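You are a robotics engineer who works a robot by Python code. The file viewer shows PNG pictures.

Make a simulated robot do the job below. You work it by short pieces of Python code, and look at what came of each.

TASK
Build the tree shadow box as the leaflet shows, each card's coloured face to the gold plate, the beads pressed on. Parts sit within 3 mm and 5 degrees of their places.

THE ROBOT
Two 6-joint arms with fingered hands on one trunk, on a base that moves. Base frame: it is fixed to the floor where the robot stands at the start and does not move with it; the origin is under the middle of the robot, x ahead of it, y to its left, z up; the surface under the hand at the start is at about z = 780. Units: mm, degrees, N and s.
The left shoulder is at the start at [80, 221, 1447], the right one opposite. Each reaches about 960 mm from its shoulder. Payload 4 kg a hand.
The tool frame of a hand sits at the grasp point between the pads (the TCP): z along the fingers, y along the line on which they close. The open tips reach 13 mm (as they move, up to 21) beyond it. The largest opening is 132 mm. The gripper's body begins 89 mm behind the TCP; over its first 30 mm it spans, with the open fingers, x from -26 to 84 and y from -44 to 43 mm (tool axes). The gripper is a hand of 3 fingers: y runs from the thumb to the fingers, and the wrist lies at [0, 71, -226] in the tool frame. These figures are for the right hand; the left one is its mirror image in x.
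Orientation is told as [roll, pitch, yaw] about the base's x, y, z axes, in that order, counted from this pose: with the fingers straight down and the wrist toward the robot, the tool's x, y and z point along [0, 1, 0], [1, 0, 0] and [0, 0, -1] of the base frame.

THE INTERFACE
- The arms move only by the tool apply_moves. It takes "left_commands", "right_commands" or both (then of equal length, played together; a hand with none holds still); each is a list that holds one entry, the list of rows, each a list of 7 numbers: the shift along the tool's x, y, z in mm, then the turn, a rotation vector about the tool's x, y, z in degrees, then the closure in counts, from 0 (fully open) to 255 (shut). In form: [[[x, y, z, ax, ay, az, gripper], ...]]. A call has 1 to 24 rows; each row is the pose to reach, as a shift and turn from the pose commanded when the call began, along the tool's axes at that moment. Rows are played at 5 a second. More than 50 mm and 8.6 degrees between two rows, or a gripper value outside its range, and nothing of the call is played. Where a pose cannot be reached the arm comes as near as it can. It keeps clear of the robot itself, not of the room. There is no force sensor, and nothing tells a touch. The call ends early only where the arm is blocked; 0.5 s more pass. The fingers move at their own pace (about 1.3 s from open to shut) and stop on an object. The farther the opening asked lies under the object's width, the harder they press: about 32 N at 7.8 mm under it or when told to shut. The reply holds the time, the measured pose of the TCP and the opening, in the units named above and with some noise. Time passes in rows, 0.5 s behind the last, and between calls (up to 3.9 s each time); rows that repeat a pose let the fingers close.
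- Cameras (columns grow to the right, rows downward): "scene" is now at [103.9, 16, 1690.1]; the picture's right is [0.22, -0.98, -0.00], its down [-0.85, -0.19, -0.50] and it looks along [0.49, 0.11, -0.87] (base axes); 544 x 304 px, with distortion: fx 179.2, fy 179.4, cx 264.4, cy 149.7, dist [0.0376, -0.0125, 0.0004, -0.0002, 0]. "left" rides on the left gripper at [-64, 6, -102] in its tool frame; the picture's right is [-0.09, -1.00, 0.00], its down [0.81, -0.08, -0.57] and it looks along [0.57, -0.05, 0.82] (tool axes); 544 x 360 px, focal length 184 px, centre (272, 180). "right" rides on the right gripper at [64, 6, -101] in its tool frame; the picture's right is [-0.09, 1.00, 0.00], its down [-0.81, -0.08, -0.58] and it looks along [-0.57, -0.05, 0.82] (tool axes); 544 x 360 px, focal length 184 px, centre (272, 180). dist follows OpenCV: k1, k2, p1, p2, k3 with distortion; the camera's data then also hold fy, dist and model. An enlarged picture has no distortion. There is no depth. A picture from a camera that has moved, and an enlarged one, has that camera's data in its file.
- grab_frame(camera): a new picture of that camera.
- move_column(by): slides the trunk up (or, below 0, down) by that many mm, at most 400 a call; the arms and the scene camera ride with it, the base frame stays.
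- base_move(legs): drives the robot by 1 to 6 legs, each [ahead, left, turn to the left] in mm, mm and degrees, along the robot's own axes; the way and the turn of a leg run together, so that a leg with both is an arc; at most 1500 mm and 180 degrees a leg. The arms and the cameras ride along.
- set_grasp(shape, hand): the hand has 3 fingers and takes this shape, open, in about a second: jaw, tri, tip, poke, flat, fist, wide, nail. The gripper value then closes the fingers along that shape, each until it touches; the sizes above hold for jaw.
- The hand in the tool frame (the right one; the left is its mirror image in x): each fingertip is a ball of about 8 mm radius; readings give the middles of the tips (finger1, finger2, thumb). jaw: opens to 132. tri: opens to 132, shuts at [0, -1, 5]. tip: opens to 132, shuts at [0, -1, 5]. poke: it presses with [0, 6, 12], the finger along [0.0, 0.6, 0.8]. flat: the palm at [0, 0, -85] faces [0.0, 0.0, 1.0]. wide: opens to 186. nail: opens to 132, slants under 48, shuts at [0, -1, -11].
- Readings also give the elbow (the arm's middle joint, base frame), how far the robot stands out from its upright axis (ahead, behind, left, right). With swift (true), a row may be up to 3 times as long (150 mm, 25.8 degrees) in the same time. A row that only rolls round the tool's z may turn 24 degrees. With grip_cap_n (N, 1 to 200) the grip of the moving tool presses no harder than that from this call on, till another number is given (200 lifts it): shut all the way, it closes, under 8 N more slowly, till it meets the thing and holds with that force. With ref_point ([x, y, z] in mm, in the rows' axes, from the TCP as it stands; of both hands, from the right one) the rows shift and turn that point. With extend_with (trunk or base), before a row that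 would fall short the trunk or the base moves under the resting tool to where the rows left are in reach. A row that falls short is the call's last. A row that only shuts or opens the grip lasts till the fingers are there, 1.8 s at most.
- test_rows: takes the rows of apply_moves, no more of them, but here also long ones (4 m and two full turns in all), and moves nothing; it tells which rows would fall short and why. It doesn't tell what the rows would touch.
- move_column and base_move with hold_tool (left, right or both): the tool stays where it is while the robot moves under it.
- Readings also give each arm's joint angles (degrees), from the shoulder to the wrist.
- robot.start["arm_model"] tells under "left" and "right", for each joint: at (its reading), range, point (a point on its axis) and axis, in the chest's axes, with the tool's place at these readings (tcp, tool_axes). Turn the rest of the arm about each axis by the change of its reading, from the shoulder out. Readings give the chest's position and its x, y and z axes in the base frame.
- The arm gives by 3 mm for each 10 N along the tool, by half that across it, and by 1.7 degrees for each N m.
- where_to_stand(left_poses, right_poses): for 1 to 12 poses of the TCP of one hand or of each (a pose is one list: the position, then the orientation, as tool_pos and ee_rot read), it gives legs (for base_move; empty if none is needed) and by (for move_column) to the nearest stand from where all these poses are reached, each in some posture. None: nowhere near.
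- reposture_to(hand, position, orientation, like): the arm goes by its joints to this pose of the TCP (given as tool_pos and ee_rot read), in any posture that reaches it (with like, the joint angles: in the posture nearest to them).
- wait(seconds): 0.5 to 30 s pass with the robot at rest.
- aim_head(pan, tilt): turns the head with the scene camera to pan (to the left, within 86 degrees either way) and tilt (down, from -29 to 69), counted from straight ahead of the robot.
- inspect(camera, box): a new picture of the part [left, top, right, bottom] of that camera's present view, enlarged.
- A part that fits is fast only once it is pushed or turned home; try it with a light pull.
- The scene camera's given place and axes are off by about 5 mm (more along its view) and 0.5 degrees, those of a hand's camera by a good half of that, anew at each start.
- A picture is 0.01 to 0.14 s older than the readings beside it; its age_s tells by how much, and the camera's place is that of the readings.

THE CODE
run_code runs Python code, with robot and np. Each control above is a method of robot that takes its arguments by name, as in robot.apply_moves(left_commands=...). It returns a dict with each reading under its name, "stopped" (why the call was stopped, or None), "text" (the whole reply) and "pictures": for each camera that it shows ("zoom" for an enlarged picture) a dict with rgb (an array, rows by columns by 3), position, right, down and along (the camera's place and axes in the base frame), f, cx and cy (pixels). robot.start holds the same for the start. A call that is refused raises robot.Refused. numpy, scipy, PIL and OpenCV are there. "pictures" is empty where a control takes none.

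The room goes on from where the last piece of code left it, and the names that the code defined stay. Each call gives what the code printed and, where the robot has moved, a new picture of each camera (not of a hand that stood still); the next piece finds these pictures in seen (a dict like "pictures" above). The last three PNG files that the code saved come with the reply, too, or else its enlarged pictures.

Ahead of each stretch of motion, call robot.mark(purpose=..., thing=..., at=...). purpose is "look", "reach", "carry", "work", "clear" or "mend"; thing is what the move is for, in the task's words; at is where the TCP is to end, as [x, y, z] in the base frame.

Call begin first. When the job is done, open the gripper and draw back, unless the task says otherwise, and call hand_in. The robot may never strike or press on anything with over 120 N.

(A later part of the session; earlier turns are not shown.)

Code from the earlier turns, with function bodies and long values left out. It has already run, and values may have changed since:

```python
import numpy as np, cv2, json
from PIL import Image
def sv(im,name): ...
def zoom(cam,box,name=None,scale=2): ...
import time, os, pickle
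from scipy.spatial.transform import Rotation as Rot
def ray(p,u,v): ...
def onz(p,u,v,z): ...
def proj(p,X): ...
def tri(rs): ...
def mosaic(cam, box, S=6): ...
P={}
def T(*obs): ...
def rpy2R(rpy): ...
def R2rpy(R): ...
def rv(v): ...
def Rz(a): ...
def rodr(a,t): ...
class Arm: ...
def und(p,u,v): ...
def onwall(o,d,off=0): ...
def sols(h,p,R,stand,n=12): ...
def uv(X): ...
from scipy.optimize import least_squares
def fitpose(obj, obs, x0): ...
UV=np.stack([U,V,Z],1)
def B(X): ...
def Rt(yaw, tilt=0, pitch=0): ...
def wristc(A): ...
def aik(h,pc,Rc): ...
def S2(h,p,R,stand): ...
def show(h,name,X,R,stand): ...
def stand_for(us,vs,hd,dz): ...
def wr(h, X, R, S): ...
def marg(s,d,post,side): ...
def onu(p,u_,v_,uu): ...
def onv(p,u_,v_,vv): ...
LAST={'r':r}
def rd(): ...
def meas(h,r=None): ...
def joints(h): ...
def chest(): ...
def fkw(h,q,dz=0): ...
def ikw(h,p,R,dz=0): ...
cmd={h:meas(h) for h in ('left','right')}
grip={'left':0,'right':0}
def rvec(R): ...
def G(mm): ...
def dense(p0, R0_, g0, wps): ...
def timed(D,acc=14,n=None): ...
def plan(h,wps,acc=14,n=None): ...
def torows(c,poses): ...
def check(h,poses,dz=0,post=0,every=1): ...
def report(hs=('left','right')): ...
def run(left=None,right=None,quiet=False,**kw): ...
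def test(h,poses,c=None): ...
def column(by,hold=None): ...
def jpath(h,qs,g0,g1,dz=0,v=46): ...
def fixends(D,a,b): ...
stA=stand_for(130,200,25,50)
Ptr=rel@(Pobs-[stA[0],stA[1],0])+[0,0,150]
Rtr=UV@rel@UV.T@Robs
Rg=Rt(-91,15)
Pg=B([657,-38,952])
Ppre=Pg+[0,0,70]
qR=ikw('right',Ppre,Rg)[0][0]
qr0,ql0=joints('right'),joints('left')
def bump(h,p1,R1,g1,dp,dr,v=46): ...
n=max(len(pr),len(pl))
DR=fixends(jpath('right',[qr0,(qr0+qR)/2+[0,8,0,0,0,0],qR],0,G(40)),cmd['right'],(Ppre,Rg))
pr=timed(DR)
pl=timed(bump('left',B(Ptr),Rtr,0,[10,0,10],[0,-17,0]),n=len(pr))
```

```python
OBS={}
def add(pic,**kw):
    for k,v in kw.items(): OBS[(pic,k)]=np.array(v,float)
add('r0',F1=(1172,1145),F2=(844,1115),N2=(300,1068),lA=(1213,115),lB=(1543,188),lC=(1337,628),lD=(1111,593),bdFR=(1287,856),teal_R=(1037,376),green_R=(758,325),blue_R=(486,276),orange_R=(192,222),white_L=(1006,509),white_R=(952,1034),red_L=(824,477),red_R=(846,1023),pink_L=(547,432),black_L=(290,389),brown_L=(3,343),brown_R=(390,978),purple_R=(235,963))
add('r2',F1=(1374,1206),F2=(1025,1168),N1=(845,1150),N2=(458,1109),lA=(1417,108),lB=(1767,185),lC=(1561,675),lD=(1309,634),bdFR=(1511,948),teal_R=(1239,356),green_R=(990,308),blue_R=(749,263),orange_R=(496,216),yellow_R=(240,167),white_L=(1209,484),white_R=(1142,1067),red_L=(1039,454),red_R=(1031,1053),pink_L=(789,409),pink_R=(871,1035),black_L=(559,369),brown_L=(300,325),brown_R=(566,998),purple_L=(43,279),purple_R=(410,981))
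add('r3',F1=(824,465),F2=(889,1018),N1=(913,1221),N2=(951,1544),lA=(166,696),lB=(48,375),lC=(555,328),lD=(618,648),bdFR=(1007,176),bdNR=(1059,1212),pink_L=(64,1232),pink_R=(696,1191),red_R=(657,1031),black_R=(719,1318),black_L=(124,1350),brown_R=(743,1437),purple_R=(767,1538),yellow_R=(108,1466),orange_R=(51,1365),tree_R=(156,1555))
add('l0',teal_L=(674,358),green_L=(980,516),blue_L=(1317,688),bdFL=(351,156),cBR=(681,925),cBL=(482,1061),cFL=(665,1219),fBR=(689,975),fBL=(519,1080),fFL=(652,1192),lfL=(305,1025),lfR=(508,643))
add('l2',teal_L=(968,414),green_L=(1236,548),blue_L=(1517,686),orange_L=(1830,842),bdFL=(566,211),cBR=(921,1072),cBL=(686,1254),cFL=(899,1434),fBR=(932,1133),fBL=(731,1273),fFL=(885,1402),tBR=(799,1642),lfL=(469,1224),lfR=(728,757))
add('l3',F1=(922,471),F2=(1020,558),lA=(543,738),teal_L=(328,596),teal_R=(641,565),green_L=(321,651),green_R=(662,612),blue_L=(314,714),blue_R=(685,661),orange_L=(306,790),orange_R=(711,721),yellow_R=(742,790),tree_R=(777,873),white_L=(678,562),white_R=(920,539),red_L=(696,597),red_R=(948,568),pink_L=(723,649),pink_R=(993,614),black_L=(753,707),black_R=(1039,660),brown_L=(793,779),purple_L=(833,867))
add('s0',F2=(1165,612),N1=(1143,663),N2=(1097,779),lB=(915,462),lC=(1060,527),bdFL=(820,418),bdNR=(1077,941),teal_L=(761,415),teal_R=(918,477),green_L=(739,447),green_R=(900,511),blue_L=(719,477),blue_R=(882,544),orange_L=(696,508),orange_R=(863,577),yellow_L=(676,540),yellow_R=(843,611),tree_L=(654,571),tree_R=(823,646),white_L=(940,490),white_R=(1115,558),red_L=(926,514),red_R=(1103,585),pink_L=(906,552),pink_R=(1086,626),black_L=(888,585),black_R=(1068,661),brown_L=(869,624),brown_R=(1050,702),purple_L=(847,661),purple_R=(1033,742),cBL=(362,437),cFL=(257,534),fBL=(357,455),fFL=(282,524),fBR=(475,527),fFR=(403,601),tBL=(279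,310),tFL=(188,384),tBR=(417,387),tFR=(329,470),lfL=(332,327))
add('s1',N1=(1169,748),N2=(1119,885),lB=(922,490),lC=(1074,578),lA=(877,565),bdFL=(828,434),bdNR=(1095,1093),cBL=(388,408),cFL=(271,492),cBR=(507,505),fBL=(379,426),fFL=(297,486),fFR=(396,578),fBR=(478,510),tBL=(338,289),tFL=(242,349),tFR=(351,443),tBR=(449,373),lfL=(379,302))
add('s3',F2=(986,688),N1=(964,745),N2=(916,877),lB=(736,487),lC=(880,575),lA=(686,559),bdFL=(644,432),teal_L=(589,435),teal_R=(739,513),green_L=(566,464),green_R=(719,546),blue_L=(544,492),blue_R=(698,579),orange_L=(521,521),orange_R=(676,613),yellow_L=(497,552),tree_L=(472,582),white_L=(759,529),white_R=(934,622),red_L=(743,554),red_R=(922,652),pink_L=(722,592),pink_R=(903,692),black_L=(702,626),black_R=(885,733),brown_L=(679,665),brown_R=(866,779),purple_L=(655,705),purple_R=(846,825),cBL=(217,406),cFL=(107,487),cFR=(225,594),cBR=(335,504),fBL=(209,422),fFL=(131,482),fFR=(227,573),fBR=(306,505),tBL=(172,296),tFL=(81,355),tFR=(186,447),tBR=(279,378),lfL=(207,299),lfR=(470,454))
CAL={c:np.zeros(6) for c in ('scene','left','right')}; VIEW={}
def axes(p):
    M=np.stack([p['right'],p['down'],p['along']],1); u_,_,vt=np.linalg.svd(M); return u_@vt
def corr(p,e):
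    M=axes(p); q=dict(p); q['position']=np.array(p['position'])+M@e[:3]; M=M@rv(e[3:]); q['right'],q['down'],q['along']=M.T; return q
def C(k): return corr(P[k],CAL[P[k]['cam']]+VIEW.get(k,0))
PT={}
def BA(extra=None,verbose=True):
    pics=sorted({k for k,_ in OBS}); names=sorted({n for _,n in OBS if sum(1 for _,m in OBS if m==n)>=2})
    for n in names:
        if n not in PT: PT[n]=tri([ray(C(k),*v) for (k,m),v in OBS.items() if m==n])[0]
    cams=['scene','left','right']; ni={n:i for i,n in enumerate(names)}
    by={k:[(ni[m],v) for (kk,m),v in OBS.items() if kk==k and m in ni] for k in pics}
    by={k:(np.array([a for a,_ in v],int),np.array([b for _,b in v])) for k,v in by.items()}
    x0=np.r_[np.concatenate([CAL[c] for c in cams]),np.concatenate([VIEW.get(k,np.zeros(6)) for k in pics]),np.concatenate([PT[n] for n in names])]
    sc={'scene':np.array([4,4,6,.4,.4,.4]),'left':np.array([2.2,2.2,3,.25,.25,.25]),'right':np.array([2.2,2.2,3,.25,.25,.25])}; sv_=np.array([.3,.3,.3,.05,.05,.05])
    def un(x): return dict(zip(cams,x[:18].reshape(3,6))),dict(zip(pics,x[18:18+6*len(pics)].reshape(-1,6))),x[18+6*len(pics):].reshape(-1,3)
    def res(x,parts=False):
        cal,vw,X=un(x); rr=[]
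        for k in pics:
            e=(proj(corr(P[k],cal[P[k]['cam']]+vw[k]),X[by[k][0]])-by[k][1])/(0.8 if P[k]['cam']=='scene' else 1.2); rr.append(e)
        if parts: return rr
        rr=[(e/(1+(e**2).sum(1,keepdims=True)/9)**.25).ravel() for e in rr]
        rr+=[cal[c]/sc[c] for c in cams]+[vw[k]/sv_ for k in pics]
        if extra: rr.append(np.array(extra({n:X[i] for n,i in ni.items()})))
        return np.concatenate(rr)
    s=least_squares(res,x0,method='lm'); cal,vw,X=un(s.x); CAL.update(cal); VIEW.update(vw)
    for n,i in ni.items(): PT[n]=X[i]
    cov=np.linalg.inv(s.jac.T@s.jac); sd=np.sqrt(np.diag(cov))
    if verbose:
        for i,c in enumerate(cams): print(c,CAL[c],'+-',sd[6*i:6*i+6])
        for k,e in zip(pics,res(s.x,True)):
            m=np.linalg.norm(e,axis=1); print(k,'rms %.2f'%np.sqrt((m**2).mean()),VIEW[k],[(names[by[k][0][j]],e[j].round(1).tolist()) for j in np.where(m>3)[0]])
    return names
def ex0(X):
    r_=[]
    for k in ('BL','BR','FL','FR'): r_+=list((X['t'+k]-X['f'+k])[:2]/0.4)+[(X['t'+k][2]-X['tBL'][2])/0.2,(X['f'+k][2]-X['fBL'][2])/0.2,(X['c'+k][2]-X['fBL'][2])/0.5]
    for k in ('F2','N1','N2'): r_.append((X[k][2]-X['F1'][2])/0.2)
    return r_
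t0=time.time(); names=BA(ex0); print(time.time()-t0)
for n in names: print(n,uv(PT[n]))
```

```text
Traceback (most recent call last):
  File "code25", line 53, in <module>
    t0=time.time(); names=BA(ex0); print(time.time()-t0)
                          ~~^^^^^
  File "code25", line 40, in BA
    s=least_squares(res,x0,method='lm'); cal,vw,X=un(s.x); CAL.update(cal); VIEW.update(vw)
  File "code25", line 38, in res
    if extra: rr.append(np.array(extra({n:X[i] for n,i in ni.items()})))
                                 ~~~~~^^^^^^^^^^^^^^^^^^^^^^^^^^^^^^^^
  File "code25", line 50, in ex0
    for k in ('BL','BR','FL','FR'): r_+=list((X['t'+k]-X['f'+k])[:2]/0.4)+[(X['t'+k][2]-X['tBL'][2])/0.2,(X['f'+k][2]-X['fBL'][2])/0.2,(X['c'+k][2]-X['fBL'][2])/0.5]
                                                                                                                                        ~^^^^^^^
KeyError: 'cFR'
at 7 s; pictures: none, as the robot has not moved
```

```python
def ex0(X):
    r_=[]
    for k in ('BL','BR','FL','FR'):
        r_+=list((X['t'+k]-X['f'+k])[:2]/0.4)+[(X['t'+k][2]-X['tBL'][2])/0.2,(X['f'+k][2]-X['fBL'][2])/0.2]
        if 'c'+k in X: r_.append((X['c'+k][2]-X['fBL'][2])/0.7)
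    for k in ('F2','N1','N2'): r_.append((X[k][2]-X['F1'][2])/0.2)
    return r_
t0=time.time(); names=BA(ex0); print(time.time()-t0)
for n in names: print(n,uv(PT[n]))
D_=lambda a,b: round(float(np.linalg.norm(PT[a]-PT[b])),2)
print(D_('F1','F2'),D_('N1','N2'),D_('lA','lB'),D_('lC','lD'),D_('lA','lD'),D_('lB','lC'),D_('tBL','tFL'),D_('tBR','tFR'),D_('tBL','tBR'),D_('tFL','tFR'))
```

```text
scene [ -0.68   1.35 -11.62  -0.21  -0.23   0.11] +- [1.18 1.04 1.42 0.07 0.07 0.07]
left [ 0.89 -2.27 -1.24 -0.11  0.16 -0.39] +- [0.65 0.57 0.46 0.09 0.08 0.1 ]
right [ 0.81 -2.38 -7.82 -0.09 -0.1  -0.24] +- [0.45 0.55 0.56 0.06 0.06 0.08]
l0 rms 1.21 [-0.39 -0.27 -0.05  0.   -0.03  0.  ] [('lfL', [-3.6, -0.4])]
l2 rms 1.48 [ 0.38  0.16 -0.03 -0.03  0.03 -0.  ] [('cBR', [0.8, 3.2])]
l3 rms 1.20 [ 0.02  0.07  0.06  0.02  0.01 -0.02] [('brown_L', [-1.4, 2.7])]
r0 rms 0.60 [ 0.11 -0.04  0.01  0.01  0.01 -0.05] []
r2 rms 0.64 [-0.05 -0.17  0.13 -0.   -0.01  0.01] []
r3 rms 0.82 [-0.05  0.17 -0.22 -0.02 -0.01  0.03] []
s0 rms 1.54 [ 0.02  0.06 -0.13 -0.01  0.    0.04] [('F2', [-2.3, -2.0]), ('lC', [0.7, 4.6])]
s1 rms 1.54 [-0.04  0.01  0.09  0.01 -0.01  0.  ] [('lA', [-3.1, -2.4]), ('cBR', [2.9, 2.6])]
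s3 rms 1.49 [ 0.02 -0.06  0.01  0.   -0.   -0.04] [('pink_R', [1.1, 4.0]), ('lfL', [1.7, 3.0])]
4.611647605895996
F1 [709.55 -32.17 975.76]
F2 [605.45 -31.8  975.68]
N1 [554.36 -31.52 975.73]
N2 [449.97 -31.18 975.71]
bdFL [808.94 355.85 783.97]
bdFR [806.66 -82.9  783.94]
bdNR [398.52 -81.32 785.74]
black_L [530.7  167.39 975.11]
black_R [529.76  17.86 975.25]
blue_L [564.82 337.27 974.71]
blue_R [563.88 187.36 975.49]
brown_L [491.9  167.15 974.58]
brown_R [491.56  18.3  975.29]
cBL [555.85 773.14 798.24]
cBR [532.5  574.2  798.29]
cFL [408.72 790.98 798.39]
fBL [532.08 761.62 799.01]
fBR [512.58 597.57 799.01]
fFL [428.13 773.66 799.07]
fFR [408.92 609.63 799.03]
green_L [600.73 337.12 974.87]
green_R [599.87 187.27 975.69]
lA [675.03 234.35 811.51]
lB [778.92 233.42 812.03]
lC [778.01  70.48 795.02]
lD [674.23  70.99 794.77]
lfL [677.79 919.04 782.06]
lfR [671.31 499.5  785.34]
orange_L [528.93 337.59 974.62]
orange_R [527.76 187.59 975.58]
pink_L [566.63 167.22 975.13]
pink_R [565.77  16.79 974.64]
purple_L [455.19 167.61 974.82]
purple_R [454.95  18.17 975.28]
red_L [607.51 166.86 974.61]
red_R [606.74  17.18 974.95]
tBL [ 532.06  761.28 1004.88]
tBR [ 512.48  597.27 1005.06]
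tFL [ 428.3   773.3  1004.81]
tFR [ 409.14  609.4  1004.85]
teal_L [639.38 336.78 974.79]
teal_R [638.96 186.98 975.54]
tree_L [459.12 338.16 974.72]
tree_R [458.36 188.27 975.08]
white_L [636.39 166.59 974.92]
white_R [635.82  16.89 975.02]
yellow_L [493.94 337.85 972.93]
yellow_R [492.62 187.72 975.29]
104.1 104.39 103.9 103.78 164.22 163.82 104.46 104.05 165.18 165.01
at 7 s; pictures: none, as the robot has not moved
```

```python
from PIL import ImageDraw
def crop(p,c,half=80,s=4,marks=(),lines=(),grid=0,gain=1.0):
    if np.isscalar(half): half=(half,half)
    x0,y0=int(round(c[0]-half[0])),int(round(c[1]-half[1]))
    M=np.array([[s,0,-s*x0],[0,s,-s*y0]],float)
    im=cv2.warpAffine(p['rgb'],M,(int(2*half[0]*s),int(2*half[1]*s)),flags=cv2.INTER_CUBIC)
    if gain!=1: im=(255*(im/255.)**(1/gain)).astype(np.uint8)
    I=Image.fromarray(im); d=ImageDraw.Draw(I); tf=lambda q:((q[0]-x0)*s,(q[1]-y0)*s)
    for L,col in lines:
        d.line([tf(q) for q in L],fill=col,width=1)
    for q,col in marks:
        a,b=tf(q); d.line([(a-7,b),(a-2,b)],fill=col); d.line([(a+2,b),(a+7,b)],fill=col); d.line([(a,b-7),(a,b-2)],fill=col); d.line([(a,b+2),(a,b+7)],fill=col)
    if grid:
        for x in range(-(-x0//grid)*grid,x0+int(2*half[0]),grid): d.line([((x-x0)*s,0),((x-x0)*s,6)],fill='yellow'); d.text(((x-x0)*s+2,6),str(x),fill='yellow')
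        for y in range(-(-y0//grid)*grid,y0+int(2*half[1]),grid): d.line([(0,(y-y0)*s),(6,(y-y0)*s)],fill='yellow'); d.text((8,(y-y0)*s-4),str(y),fill='yellow')
    return np.array(I)
def sheet(ims,cols,name):
    h=max(i.shape[0] for i in ims)+4;w=max(i.shape[1] for i in ims)+4; rows=-(-len(ims)//cols); S_=np.full((rows*h,cols*w,3),255,np.uint8)
    for k,i in enumerate(ims): S_[k//cols*h:k//cols*h+i.shape[0],k%cols*w:k%cols*w+i.shape[1]]=i
    sv(S_,name)
def ball(p,X,rad):
    d=X-p['position']; L=np.linalg.norm(d); d/=L; a=np.cross(d,p['down']); a/=np.linalg.norm(a); b=np.cross(d,a); t=np.linspace(0,2*np.pi,60)[:,None]
    return proj(p,X+(a*np.cos(t)+b*np.sin(t))*rad*L/np.sqrt(L*L-rad*rad))
ims=[]
for k,h,r_ in [('r0','right',robot.start),('r3','right',rd()),('l3','left',rd())]:
    p,R=meas(h,r_); print(k,'cam in tool',R.T@(P[k]['position']-p),R.T@(C(k)['position']-p))
    for t in r_[h+'_fingertips']:
        X=p+R@np.array(t); ims.append(crop(P[k],proj(C(k),X)[0],100,2,lines=[(ball(P[k],X,8),'red'),(ball(C(k),X,8),'lime')],gain=1.4))
sheet(ims,3,'a.png')
p,R=meas('right')
for nm,a,b in [('thumb tip',(715,865),(964,454)),('thumb dip',(615,950),(968,440)),('thumb pip',(345,1150),(969,386)),('f pip',(1440,960),(1120,385))]:
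    X,e=tri([ray(C('r3'),*a),ray(C('l3'),*b)]); print(nm,R.T@(X-p),e)
```

```text
r0 cam in tool [  63.59    4.54 -100.41] [  69.95    6.08 -105.39]
r3 cam in tool [  62.62    6.39 -100.51] [  68.97    7.74 -105.8 ]
l3 cam in tool [ -63.91    5.86 -103.04] [ -66.46    5.19 -102.74]
thumb tip [ -0.99 -27.7    5.99] [0.8609184427478843, 0.8609184427477954]
thumb dip [ -4.79 -37.82  -9.57] [0.9554563851279725, 0.9554563851281381]
thumb pip [ -0.93 -54.81 -45.  ] [1.2012205123835418, 1.2012205123836237]
f pip [  5.53  56.96 -36.45] [2.874493549518409, 2.87449354951838]
at 7 s; pictures: a.png
```

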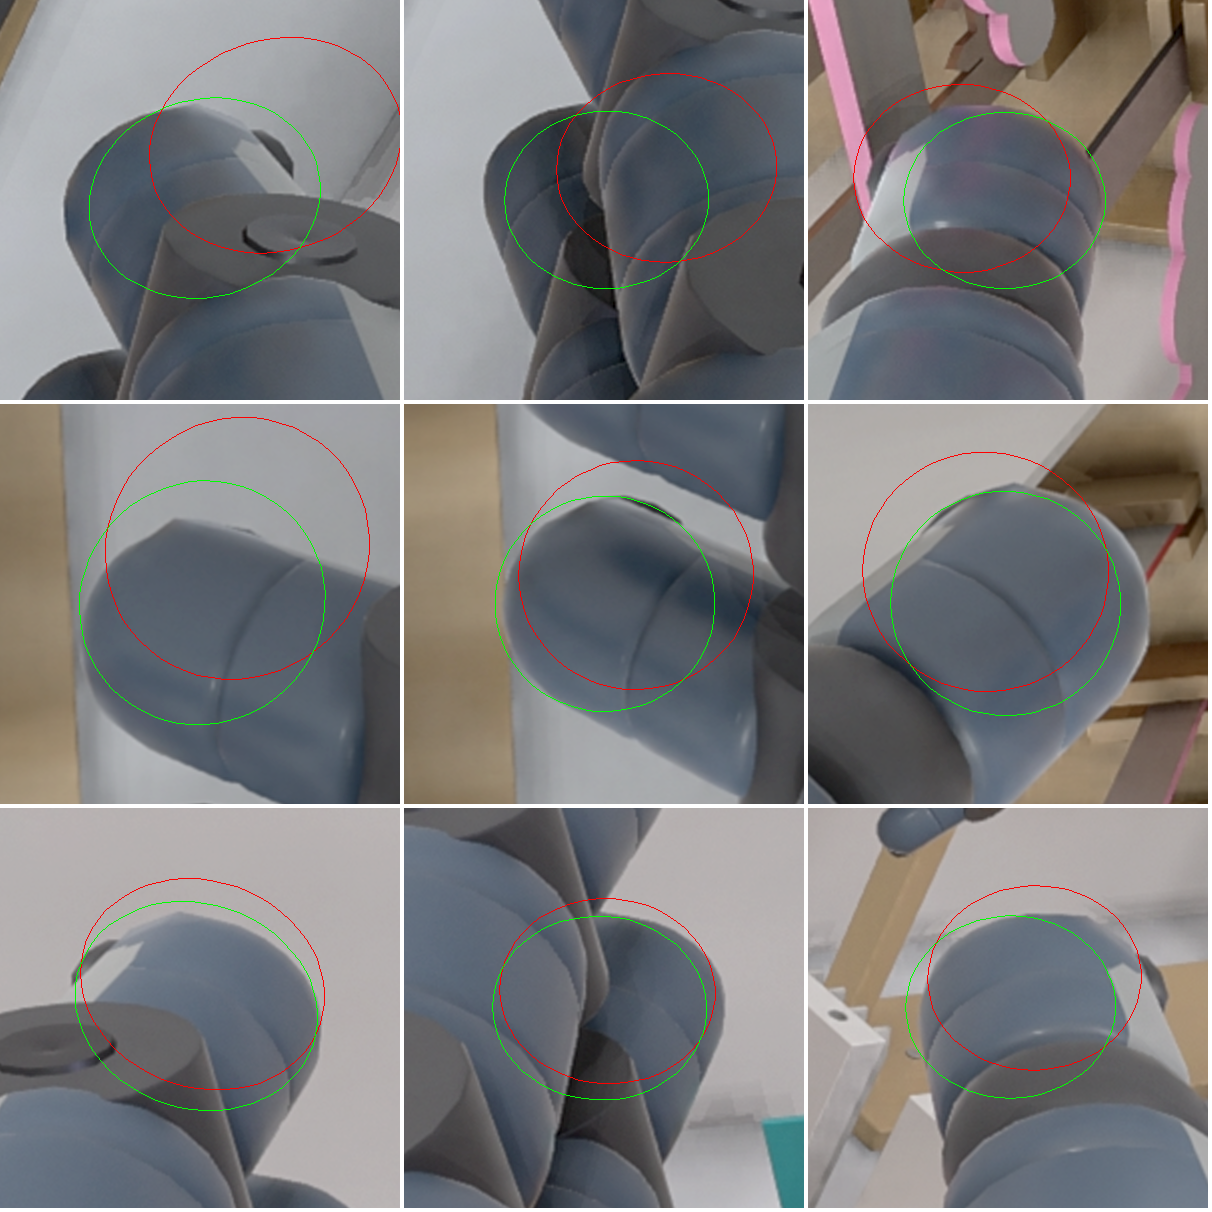

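```python
CT={'right':np.array([64,6,-101.]),'left':np.array([-64,6,-102.])}
CR={}
for h,ks in (('right',[('r0',robot.start),('r3',rd())]),('left',[('l0',robot.start),('l3',rd())])):
    Ms=[meas(h,r_)[1].T@axes(P[k]) for k,r_ in ks]; print(h,rvec(Ms[0].T@Ms[1])); CR[h]=Rot.from_matrix(Ms).mean().as_matrix()
def toolof(p,h):
    R=axes(p)@CR[h].T; return np.array(p['position'])-R@CT[h],R
def tool(h): return toolof(robot.inspect(camera=h,box=[200,100,300,160])['pictures']['zoom'],h)
def sync(*hs):
    for h in hs or ('left','right'):
        t=tool(h); print('sync',h,uv(t[0]),'off',UV.T@(t[0]-cmd[h][0]),UV.T@rvec(t[1]@cmd[h][1].T),'vs reading',UV.T@(t[0]-meas(h)[0])); cmd[h]=t
sync()
c=C('r3')
print({k:uv(onz(c,*v,975.7))[:2] for k,v in dict(a=(779,378),b=(850,369),c=(868,1078),d=(924,1076),h1a=(808,465),h1b=(841,465)).items()})
P['r3z']=mosaic('right',[235,68,325,160],6)
c=C('r3z'); ctr=proj(c,B([690,-36,975.7]))[0]
sv(crop(c,ctr,(110,220),3.5,grid=20),'a.png')
```

```text
right [-0.11  0.19 -0.25]
left [-0.04 -0.02 -0.05]
sync left [ 434.2   246.39 1134.57] off [ 0.29 -1.53 -0.43] [-0.1   0.06  0.12] vs reading [-1.05  0.22 -0.13]
sync right [ 652.93  -41.21 1023.69] off [-4.07 -3.21  1.69] [ 0.05 -0.15  0.15] vs reading [-1.34 -0.55 -0.81]
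{'a': array([723.14, -26.5 ]), 'b': array([723.18, -38.16]), 'c': array([592.05, -25.6 ]), 'd': array([591.52, -37.44]), 'h1a': array([709.91, -29.41]), 'h1b': array([709.33, -34.91])}
at 7 s; pictures: a.png
```

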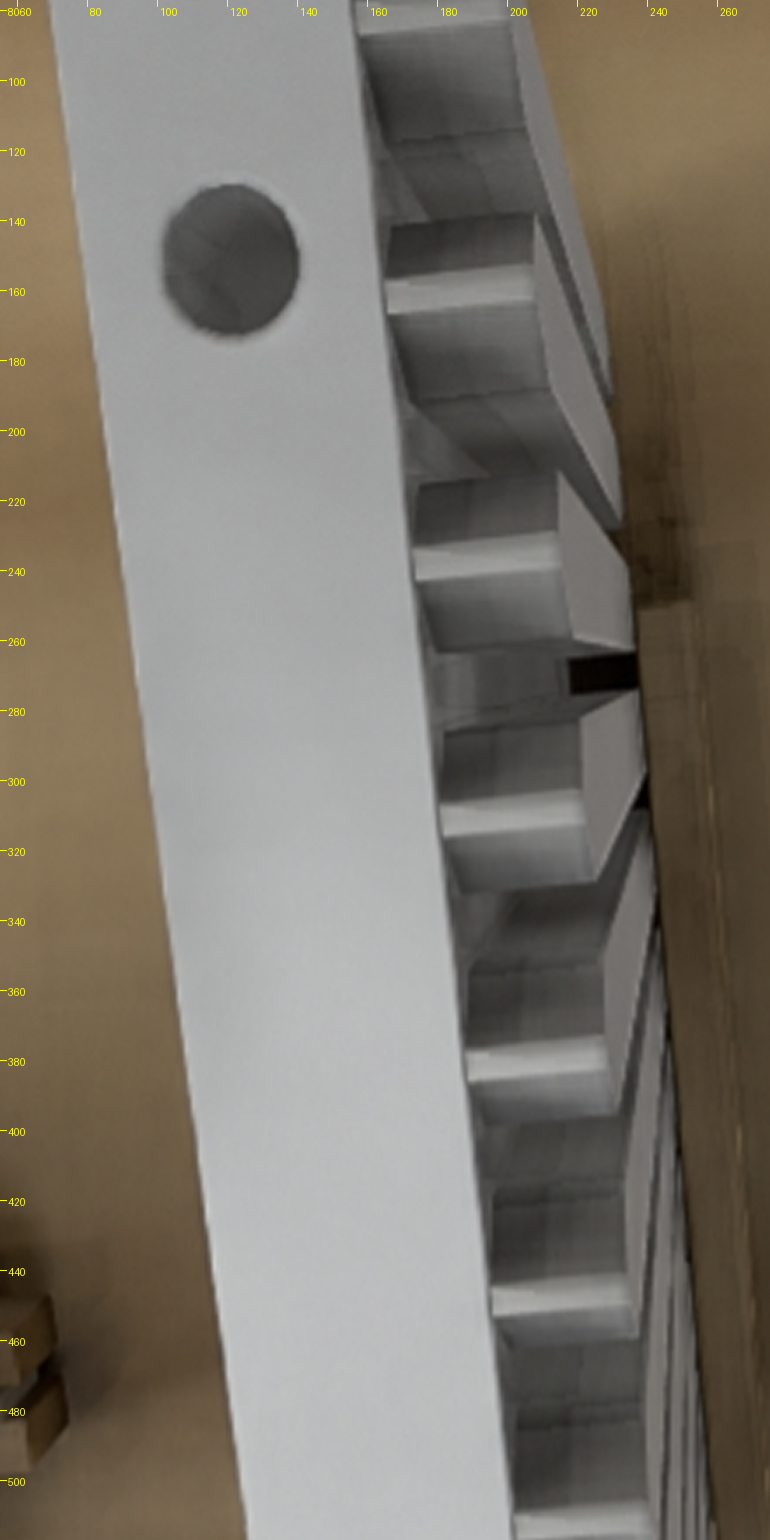

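```python
Rg=Rt(-90.3,15); Pg=B([656,-35,960])
robot.mark(purpose='reach',thing='the first side wall',at=Pg.round().tolist())
ps=plan('right',[dict(p=Pg+[0,0,35],R=Rg,g=G(33),v=25,r=15),dict(p=Pg,g=G(31),v=18)],acc=10)
r=run(right=ps); sync('right')
print(rd()['right_fingertips'])
```

```text
right uv [657.19 -34.34 960.6 ] err [1.19 0.66 0.6 ] rot err [ 0.1 -0.  -0.2] open 29.8 q [  3.5  14.4  88.   36.8 -81.   97. ]
t 9.0 chest z 1497.4 stopped None
sync right [656.54 -34.56 961.67] off [0.54 0.44 1.67] [-0.04  0.   -0.13] vs reading [-0.65 -0.22  1.07]
[[11.8, 23.4, 5.3], [-12.4, 22.8, 4.8], [0.1, -24.7, 5.0]]
at 9 s; pictures: scene, right, 216_zoom.png
```

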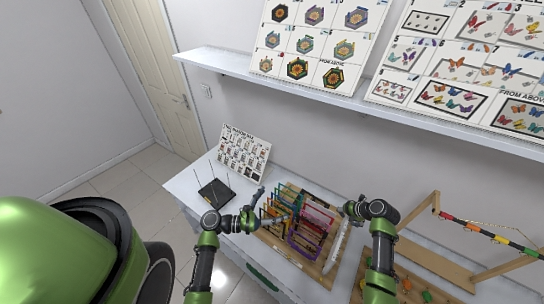

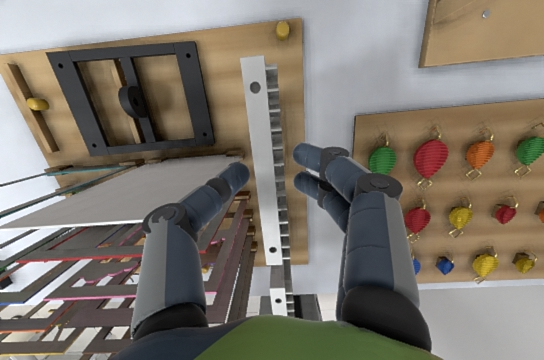

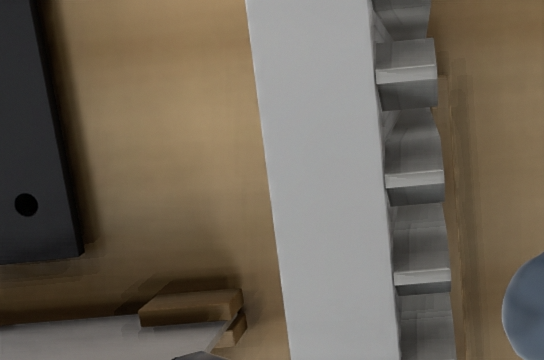

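```python
P['r4']=mosaic('right',[20,15,330,320],5)
def close(h,g=255,n=1,**kw):
    return run(**{h:[(cmd[h][0],cmd[h][1],g)]*n},**kw)
close('right',255,2)
print(rd()['right_fingertips'])
P['r5']=mosaic('right',[215,45,335,275],6)
sheet([P['r5']['rgb']],1,'a.png')
```

```text
right uv [655.68 -34.11 959.3 ] err [-0.86  0.45 -2.37] rot err [-0.06  0.1  -0.07] open 14.3 q [  3.5  14.3  87.9  36.6 -80.9  97. ]
t 10.6 chest z 1497.4 stopped None
[[12.8, 13.3, 5.4], [-11.7, 14.4, 4.9], [-0.2, -13.9, 2.6]]
at 11 s; pictures: scene, right, a.png
```

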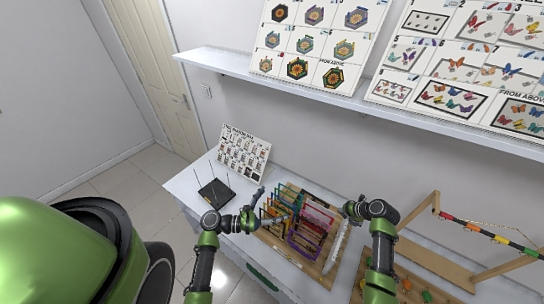

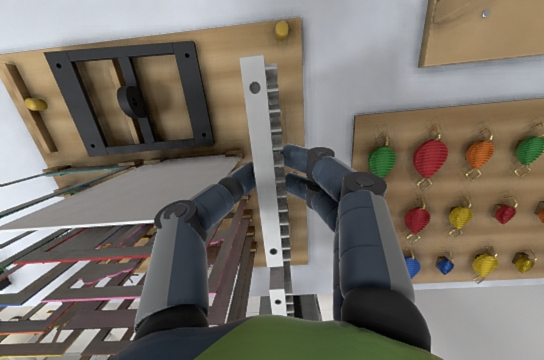

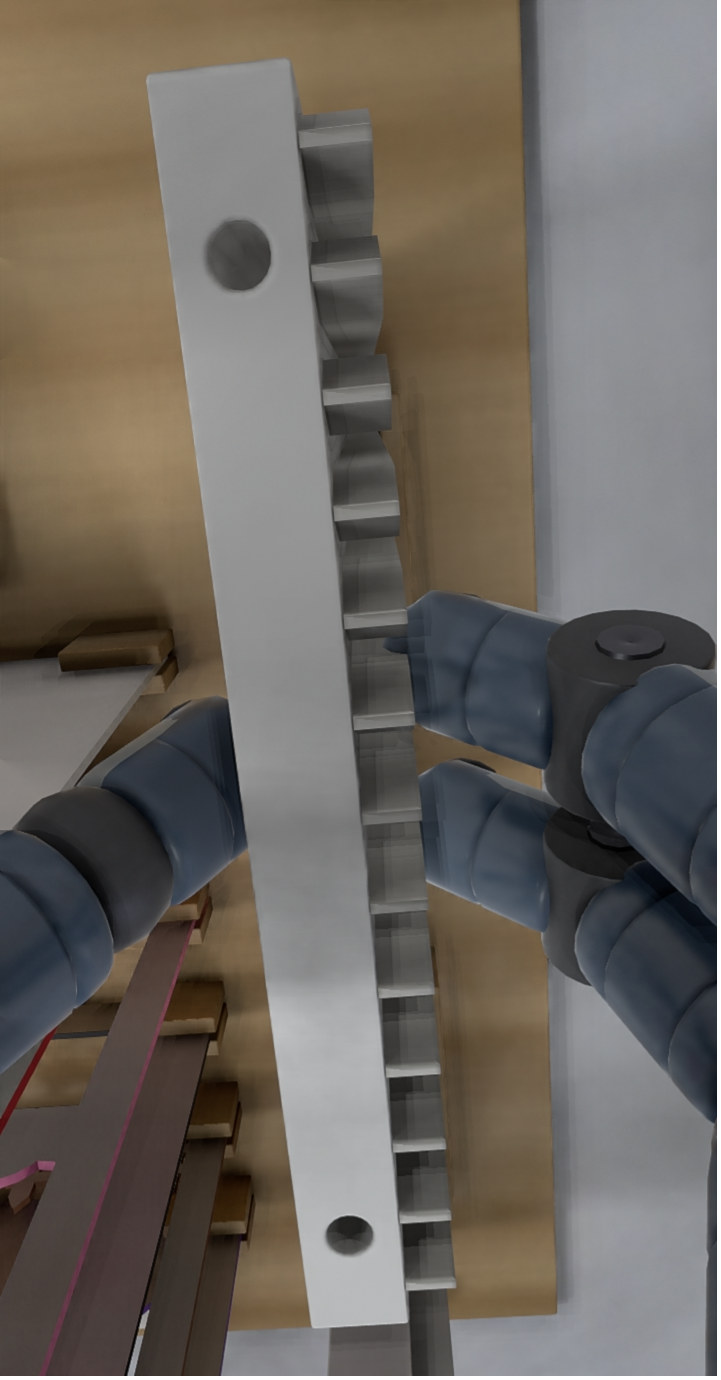

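```python
robot.mark(purpose='carry',thing='the first side wall',at=B([480,765,975]).round().tolist())
p0=cmd['right'][0]
ps=plan('right',[dict(p=p0+[0,0,25],v=12,r=10),dict(p=p0+[0,0,225],v=40)],acc=10)
check('right',ps,every=4)
r=run(right=ps); sync('right'); print(rd()['right_fingertips'])
P['r6']=mosaic('right',[215,45,335,275],6)
P['l6']=mosaic('left',[300,20,420,200],6)
sheet([P['r6']['rgb'],P['l6']['rgb']],2,'a.png')
```

```text
0 [657 -35 966] tilt 15 wrist [ 598 -105 1184] low 950 d 565 ([3, 14, 89, 37, -82, 98], 33.0)
4 [ 657  -35 1047] tilt 15 wrist [ 598 -105 1265] low 1031 d 525 ([3, 17, 99, 36, -92, 105], 22.8)
8 [ 657  -35 1170] tilt 15 wrist [ 598 -105 1388] low 1154 d 484 ([3, 26, 108, 38, -107, 116], 8.2)
10 [ 657  -35 1187] tilt 15 wrist [ 598 -105 1405] low 1171 d 480 ([3, 28, 109, 39, -109, 118], 6.4)
right uv [ 655.83  -34.69 1184.9 ] err [-0.71 -0.13 -1.77] rot err [ 0.04 -0.    0.03] open 14.3 q [   3.5   27.3  109.1   38.5 -108.3  117.7]
t 13.2 chest z 1497.4 stopped None
sync right [ 653.28  -35.78 1184.58] off [-3.26 -1.22 -2.09] [ 0.06 -0.   -0.02] vs reading [-2.55 -1.08 -0.32]
[[12.8, 13.3, 5.4], [-11.7, 14.4, 4.9], [-0.2, -13.9, 2.6]]
at 13 s; pictures: scene, right, a.png
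```

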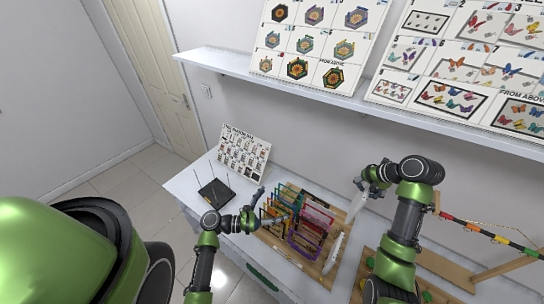

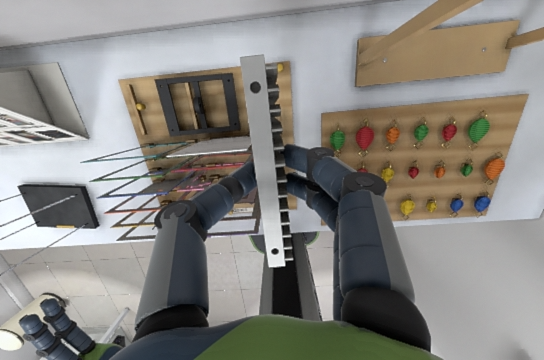

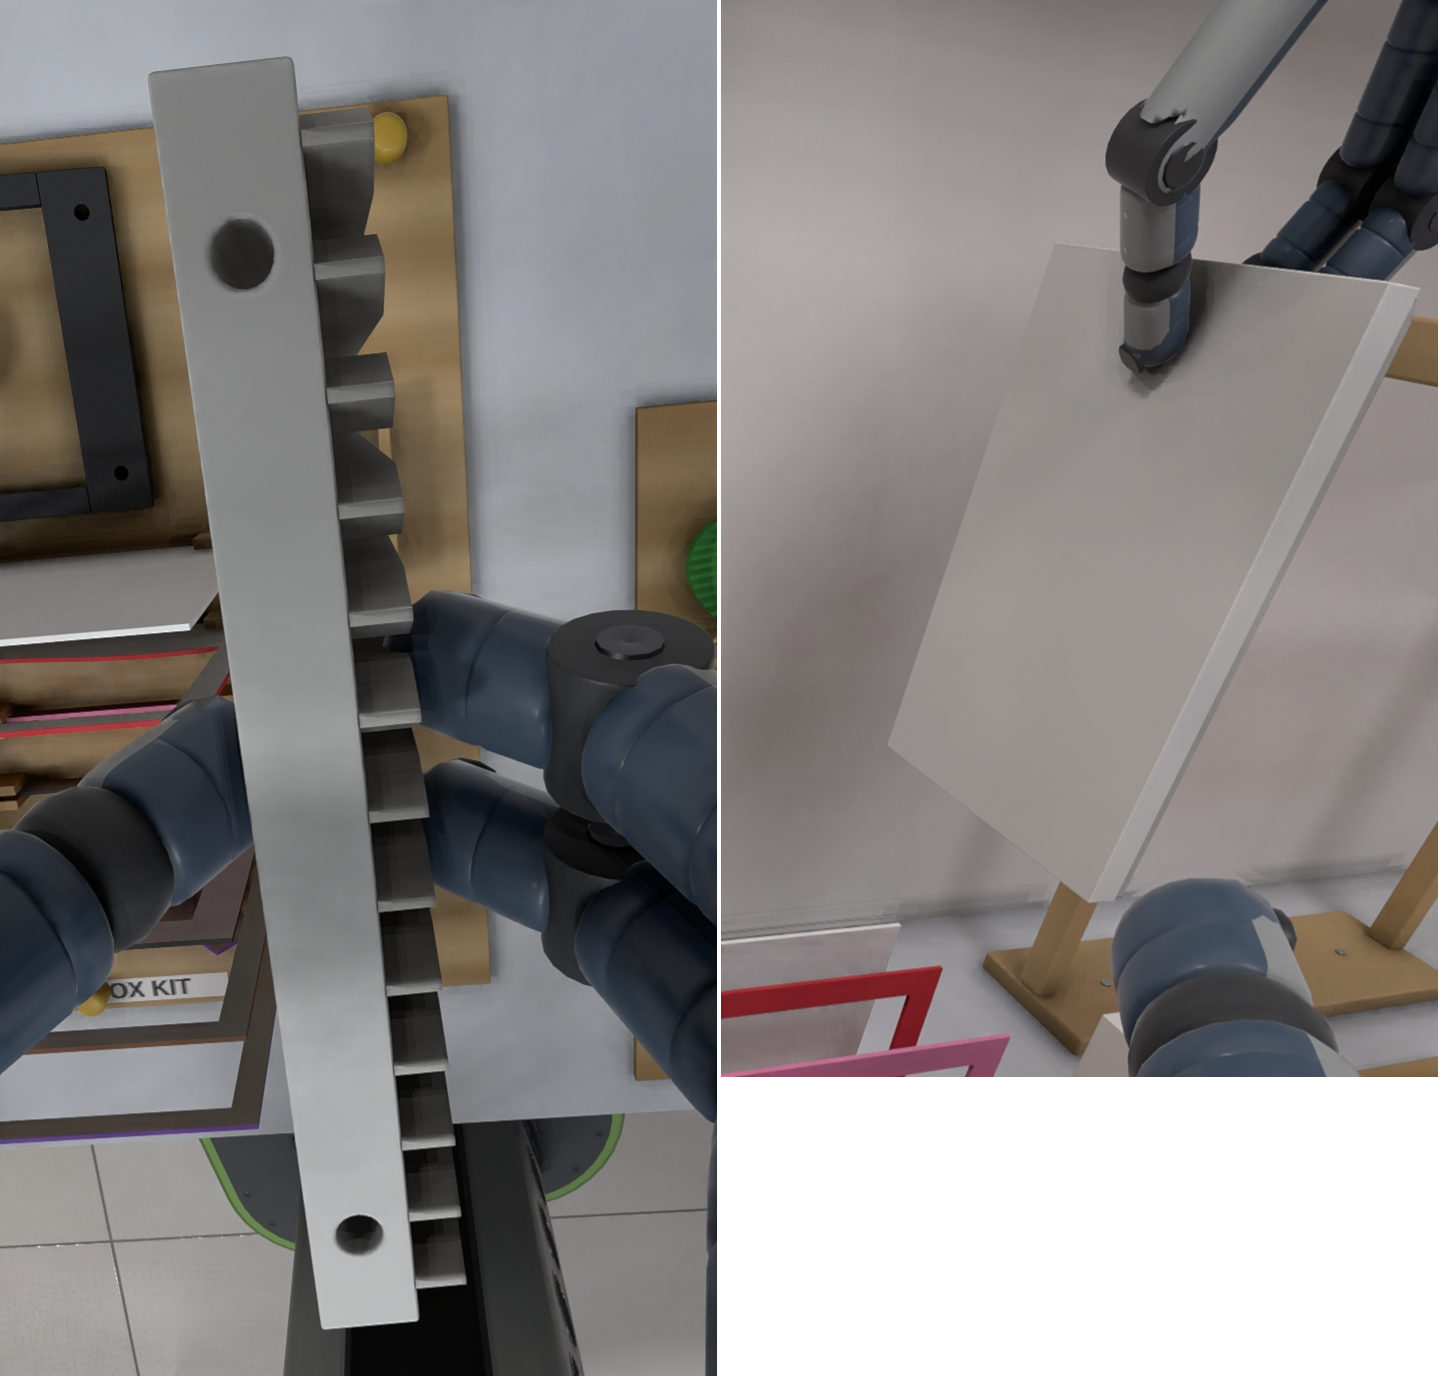

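```python
P['r6w']=mosaic('right',[0,55,310,250],6)
def marksheet(k,names,name,half=30,s=4,cols=6,gain=1.3,cam=None):
    c=cam or C(k); ims=[]
    for n in names:
        q=proj(c,PT[n])[0]
        if not(0<q[0]<c['rgb'].shape[1] and 0<q[1]<c['rgb'].shape[0]): continue
        im=crop(c,q,half,s,marks=[(q,'lime')],grid=20,gain=gain); I=Image.fromarray(im); ImageDraw.Draw(I).text((30,im.shape[0]-14),'%s %.1f %.1f'%(n,*q),fill='cyan'); ims.append(np.array(I))
    sheet(ims,cols,name)
marksheet('r6w',['lA','lB','lC','lD','bdFL','bdFR','teal_L','teal_R','green_L','tree_L','white_L','white_R','red_L','tBL','tBR','tFR','fBR','fFR','fBL','fFL','cBL','cBR','cFL','lfR'],'a.png')
marksheet('r4',['F1','F2','N1','lA','lB','lC','lD','bdFR','bdFL','bdNR','black_R','pink_R'],'b.png')
```

```text
at 13 s; pictures: a.png, b.png
```

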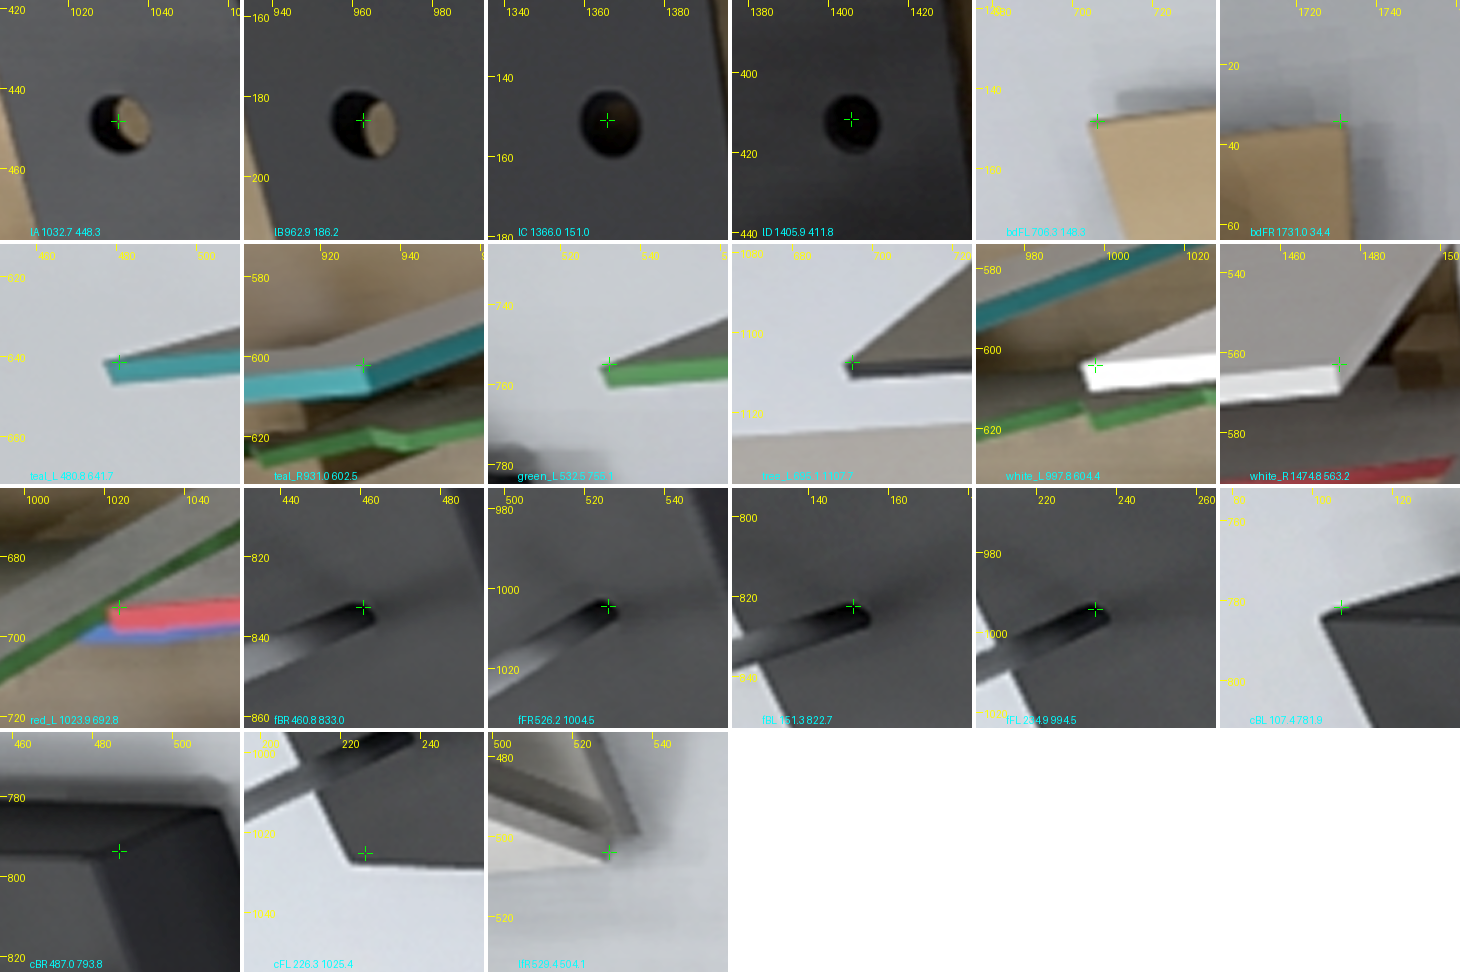

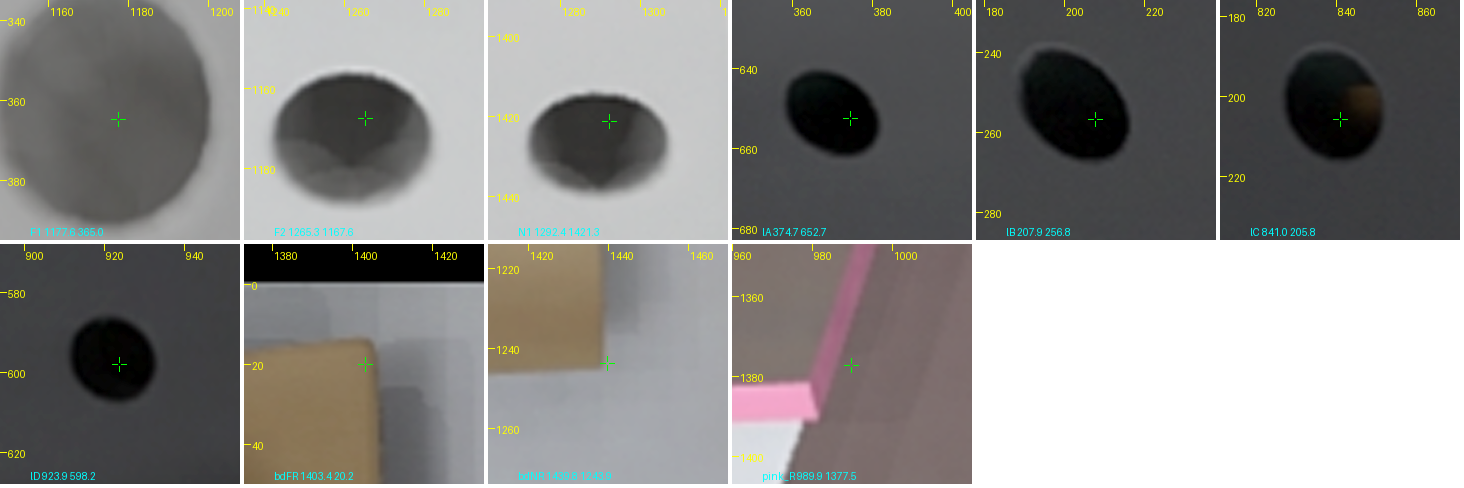

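```python
add('r6w',lA=(1033.2,449.0),lB=(963.0,187.3),lC=(1366.9,152.0),lD=(1406.2,413.1),bdFL=(704.3,149.0),bdFR=(1733,34.9),teal_L=(478.3,644.2),teal_R=(932,606.5),green_L=(531.2,758.3),tree_L=(693.9,1109.7),white_L=(995.5,607.6),white_R=(1474.8,567),red_L=(1021.6,696),fBR=(460.3,834.6),fFR=(525.3,1006),fBL=(152,825.3),fFL=(235.3,996),cBL=(102.3,784.6),cBR=(480,795.3),cFL=(222.3,1027.6))
add('r4',F1=(1174.5,362),F2=(1262,1172.6),N1=(1289.6,1426.6),lA=(370.2,651.5),lB=(202.8,252.8),lC=(839.5,201.8),lD=(922.2,597),bdFR=(1405.9,13.8),bdNR=(1439,1244.8),pink_R=(980.5,1386.3))
P['r6f']=mosaic('right',[0,225,300,360],4); sv(P['r6f']['rgb'],'a.png')
c=C('r6f'); im=c['rgb']
for (a,b) in [(420,330),(470,370),(520,330),(200,290),(50,440)]: print((a,b),uv(onz(c,a,b,0)),uv(onz(c,a,b,450)))
```

```text
(420, 330) [-1061.31  1926.77     0.  ] [-456.21 1247.45  450.  ]
(470, 370) [-1220.61  1852.07     0.  ] [-560.58 1198.5   450.  ]
(520, 330) [-1076.54  1655.42     0.  ] [-466.19 1069.65  450.  ]
(200, 290) [-882.85 2454.98    0.  ] [-339.28 1593.54  450.  ]
(50, 440) [-1448.28  3239.06     0.  ] [-709.76 2107.29  450.  ]
at 13 s; pictures: a.png
```

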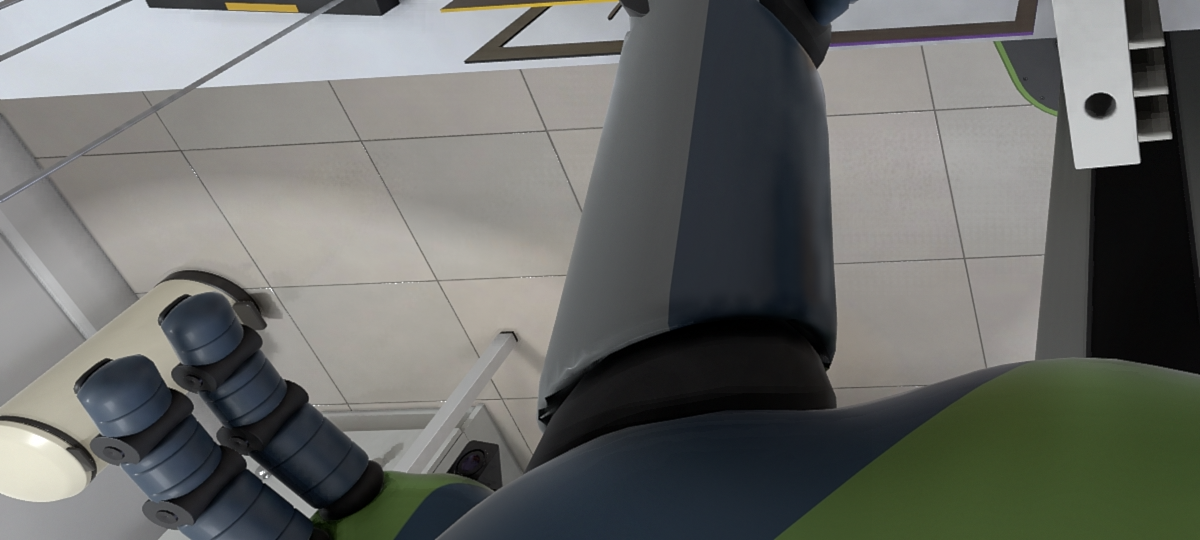

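```python
def stand_now():
    x,y,hd=rd()['robot x, y, heading']; q=uv([x,y,0]); return q[0],q[1],hd+14.4
def goto_stand(cu,cv,hd,hold=None):
    u0,v0,h0=stand_now(); d=Rz(-h0)@np.array([cu-u0,cv-v0,0]); th=np.radians(hd-h0)
    if abs(th)>1e-3:
        M=np.array([[np.sin(th),-(1-np.cos(th))],[1-np.cos(th),np.sin(th)]])/th; a=np.linalg.solve(M,d[:2])
    else: a=d[:2]
    r=robot.base_move(legs=[[float(a[0]),float(a[1]),float(hd-h0)]],**({'hold_tool':hold} if hold else {})); LAST['r']=r
    print('stand',stand_now(),r['stopped']); sync(); return r
robot.mark(purpose='carry',thing='the first side wall',at=B([480,767,975]).round().tolist())
r=goto_stand(*stA[:3]); print(r['text'])
for c in ('scene','left','right'): P['tmp_'+c]=robot.grab_frame(camera=c)['pictures'][c]
```

```text
stand (np.float64(-31.34399518186208), np.float64(371.78538697216084), 24.6) None
sync left [ 349.37  688.65 1133.94] off [-84.83 442.25  -0.63] [-0.08 -0.13 10.43] vs reading [-0.63 -1.37 -1.36]
sync right [ 615.92  454.62 1184.52] off [-37.36 490.39  -0.06] [-0.11 -0.08 10.37] vs reading [-1.81  0.32 -0.18]
time: 16.1
left_tool_pos: [510.6, 581.3, 1135.3]
left_ee_rot: [-90.2, 0.1, 67.8]
left_opening: 131.9
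left_shape: jaw
left_fingertips: [[-12.1, 73.5, 5.3], [12.2, 74.6, 4.3], [-0.4, -75.0, 3.9]]
left_joint angles: [20.0, -18.2, 0.0, 115.5, 90.4, -92.5, 7.3]
left_elbow: [28.0, 556.7, 1127.7]
right_tool_pos: [711.3, 286.4, 1184.7]
right_ee_rot: [14.9, -0.1, -94.5]
right_opening: 14.3
right_shape: jaw
right_fingertips: [[12.8, 13.3, 5.4], [-11.7, 14.4, 4.9], [-0.2, -13.9, 2.6]]
right_joint angles: [3.5, 27.4, 0.0, 109.0, 38.5, -108.3, 117.6]
right_elbow: [385.1, 187.1, 1181.5]
trunk travel left (down, up): [-750.0, 90.0]
robot x, y, heading: [62.1, 367.9, 10.2]
stands out: [680.0, 290.0, 362.0, 308.0]
chest position: [63.2, 367.8, 1497.6]
chest axes: [[0.9835, 0.1808, -0.0024], [-0.1808, 0.9835, -0.001], [0.0021, 0.0014, 1.0]]
head pan, tilt: [20.0, 42.0]
at 16 s; pictures: scene, right, left, 294_zoom.png, 295_zoom.png
```

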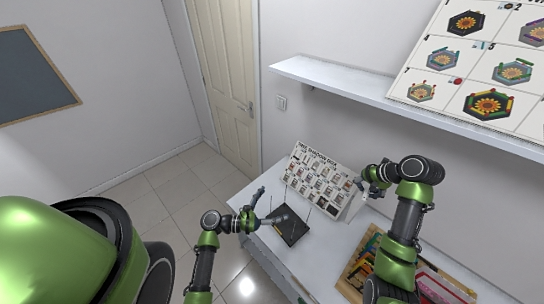

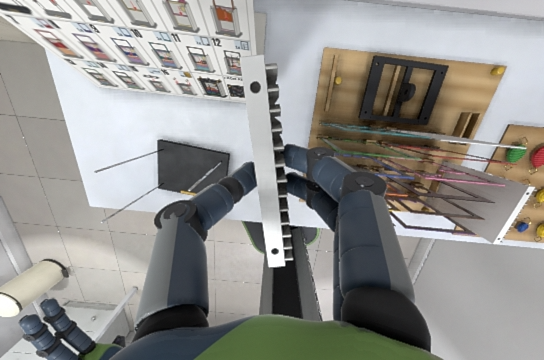

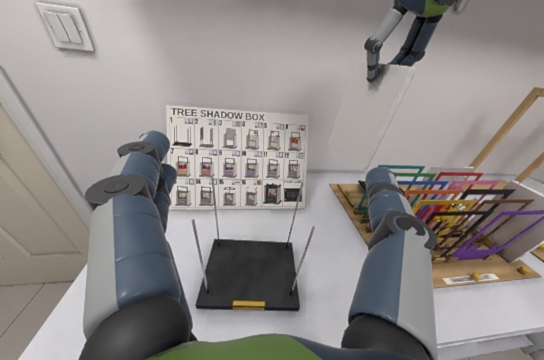

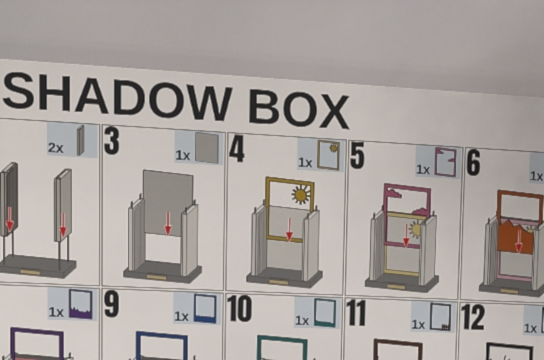

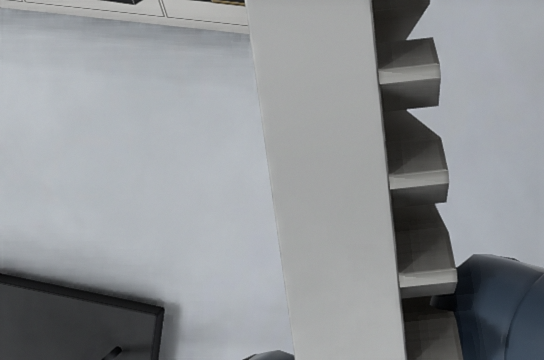

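```python
P['l7']=mosaic('left',[160,50,425,320],6); P['r7']=mosaic('right',[85,45,335,275],6); P['s7']=mosaic('scene',[255,135,375,255],6)
sv(P['l7']['rgb'],'a.png')
nm=['tBL','tBR','tFL','tFR','fBL','fBR','fFL','fFR','cBL','cBR','cFL','lfL','lfR']
PT['cFR']=PT['cFL']+PT['cBR']-PT['cBL']; nm.append('cFR')
def msheet(items,name,half=20,s=6,cols=7,gain=1.2):
    ims=[]
    for k,names in items:
        c=C(k)
        for n in names:
            X=PT[n] if isinstance(n,str) else n[1]; lab=n if isinstance(n,str) else n[0]
            q=proj(c,X)[0]
            if not(0<q[0]<c['rgb'].shape[1] and 0<q[1]<c['rgb'].shape[0]): continue
            q0=np.round(q); im=crop(c,q0,half,s,marks=[(q,'lime')],grid=10,gain=gain); I=Image.fromarray(im); ImageDraw.Draw(I).text((34,im.shape[0]-14),'%s %s %.1f %.1f'%(k,lab,*q),fill='cyan'); ims.append(np.array(I))
    sheet(ims,cols,name)
msheet([('l7',nm),('r7',nm)],'b.png'); msheet([('s7',nm)],'c.png')
```

```text
at 16 s; pictures: a.png, b.png, c.png
```

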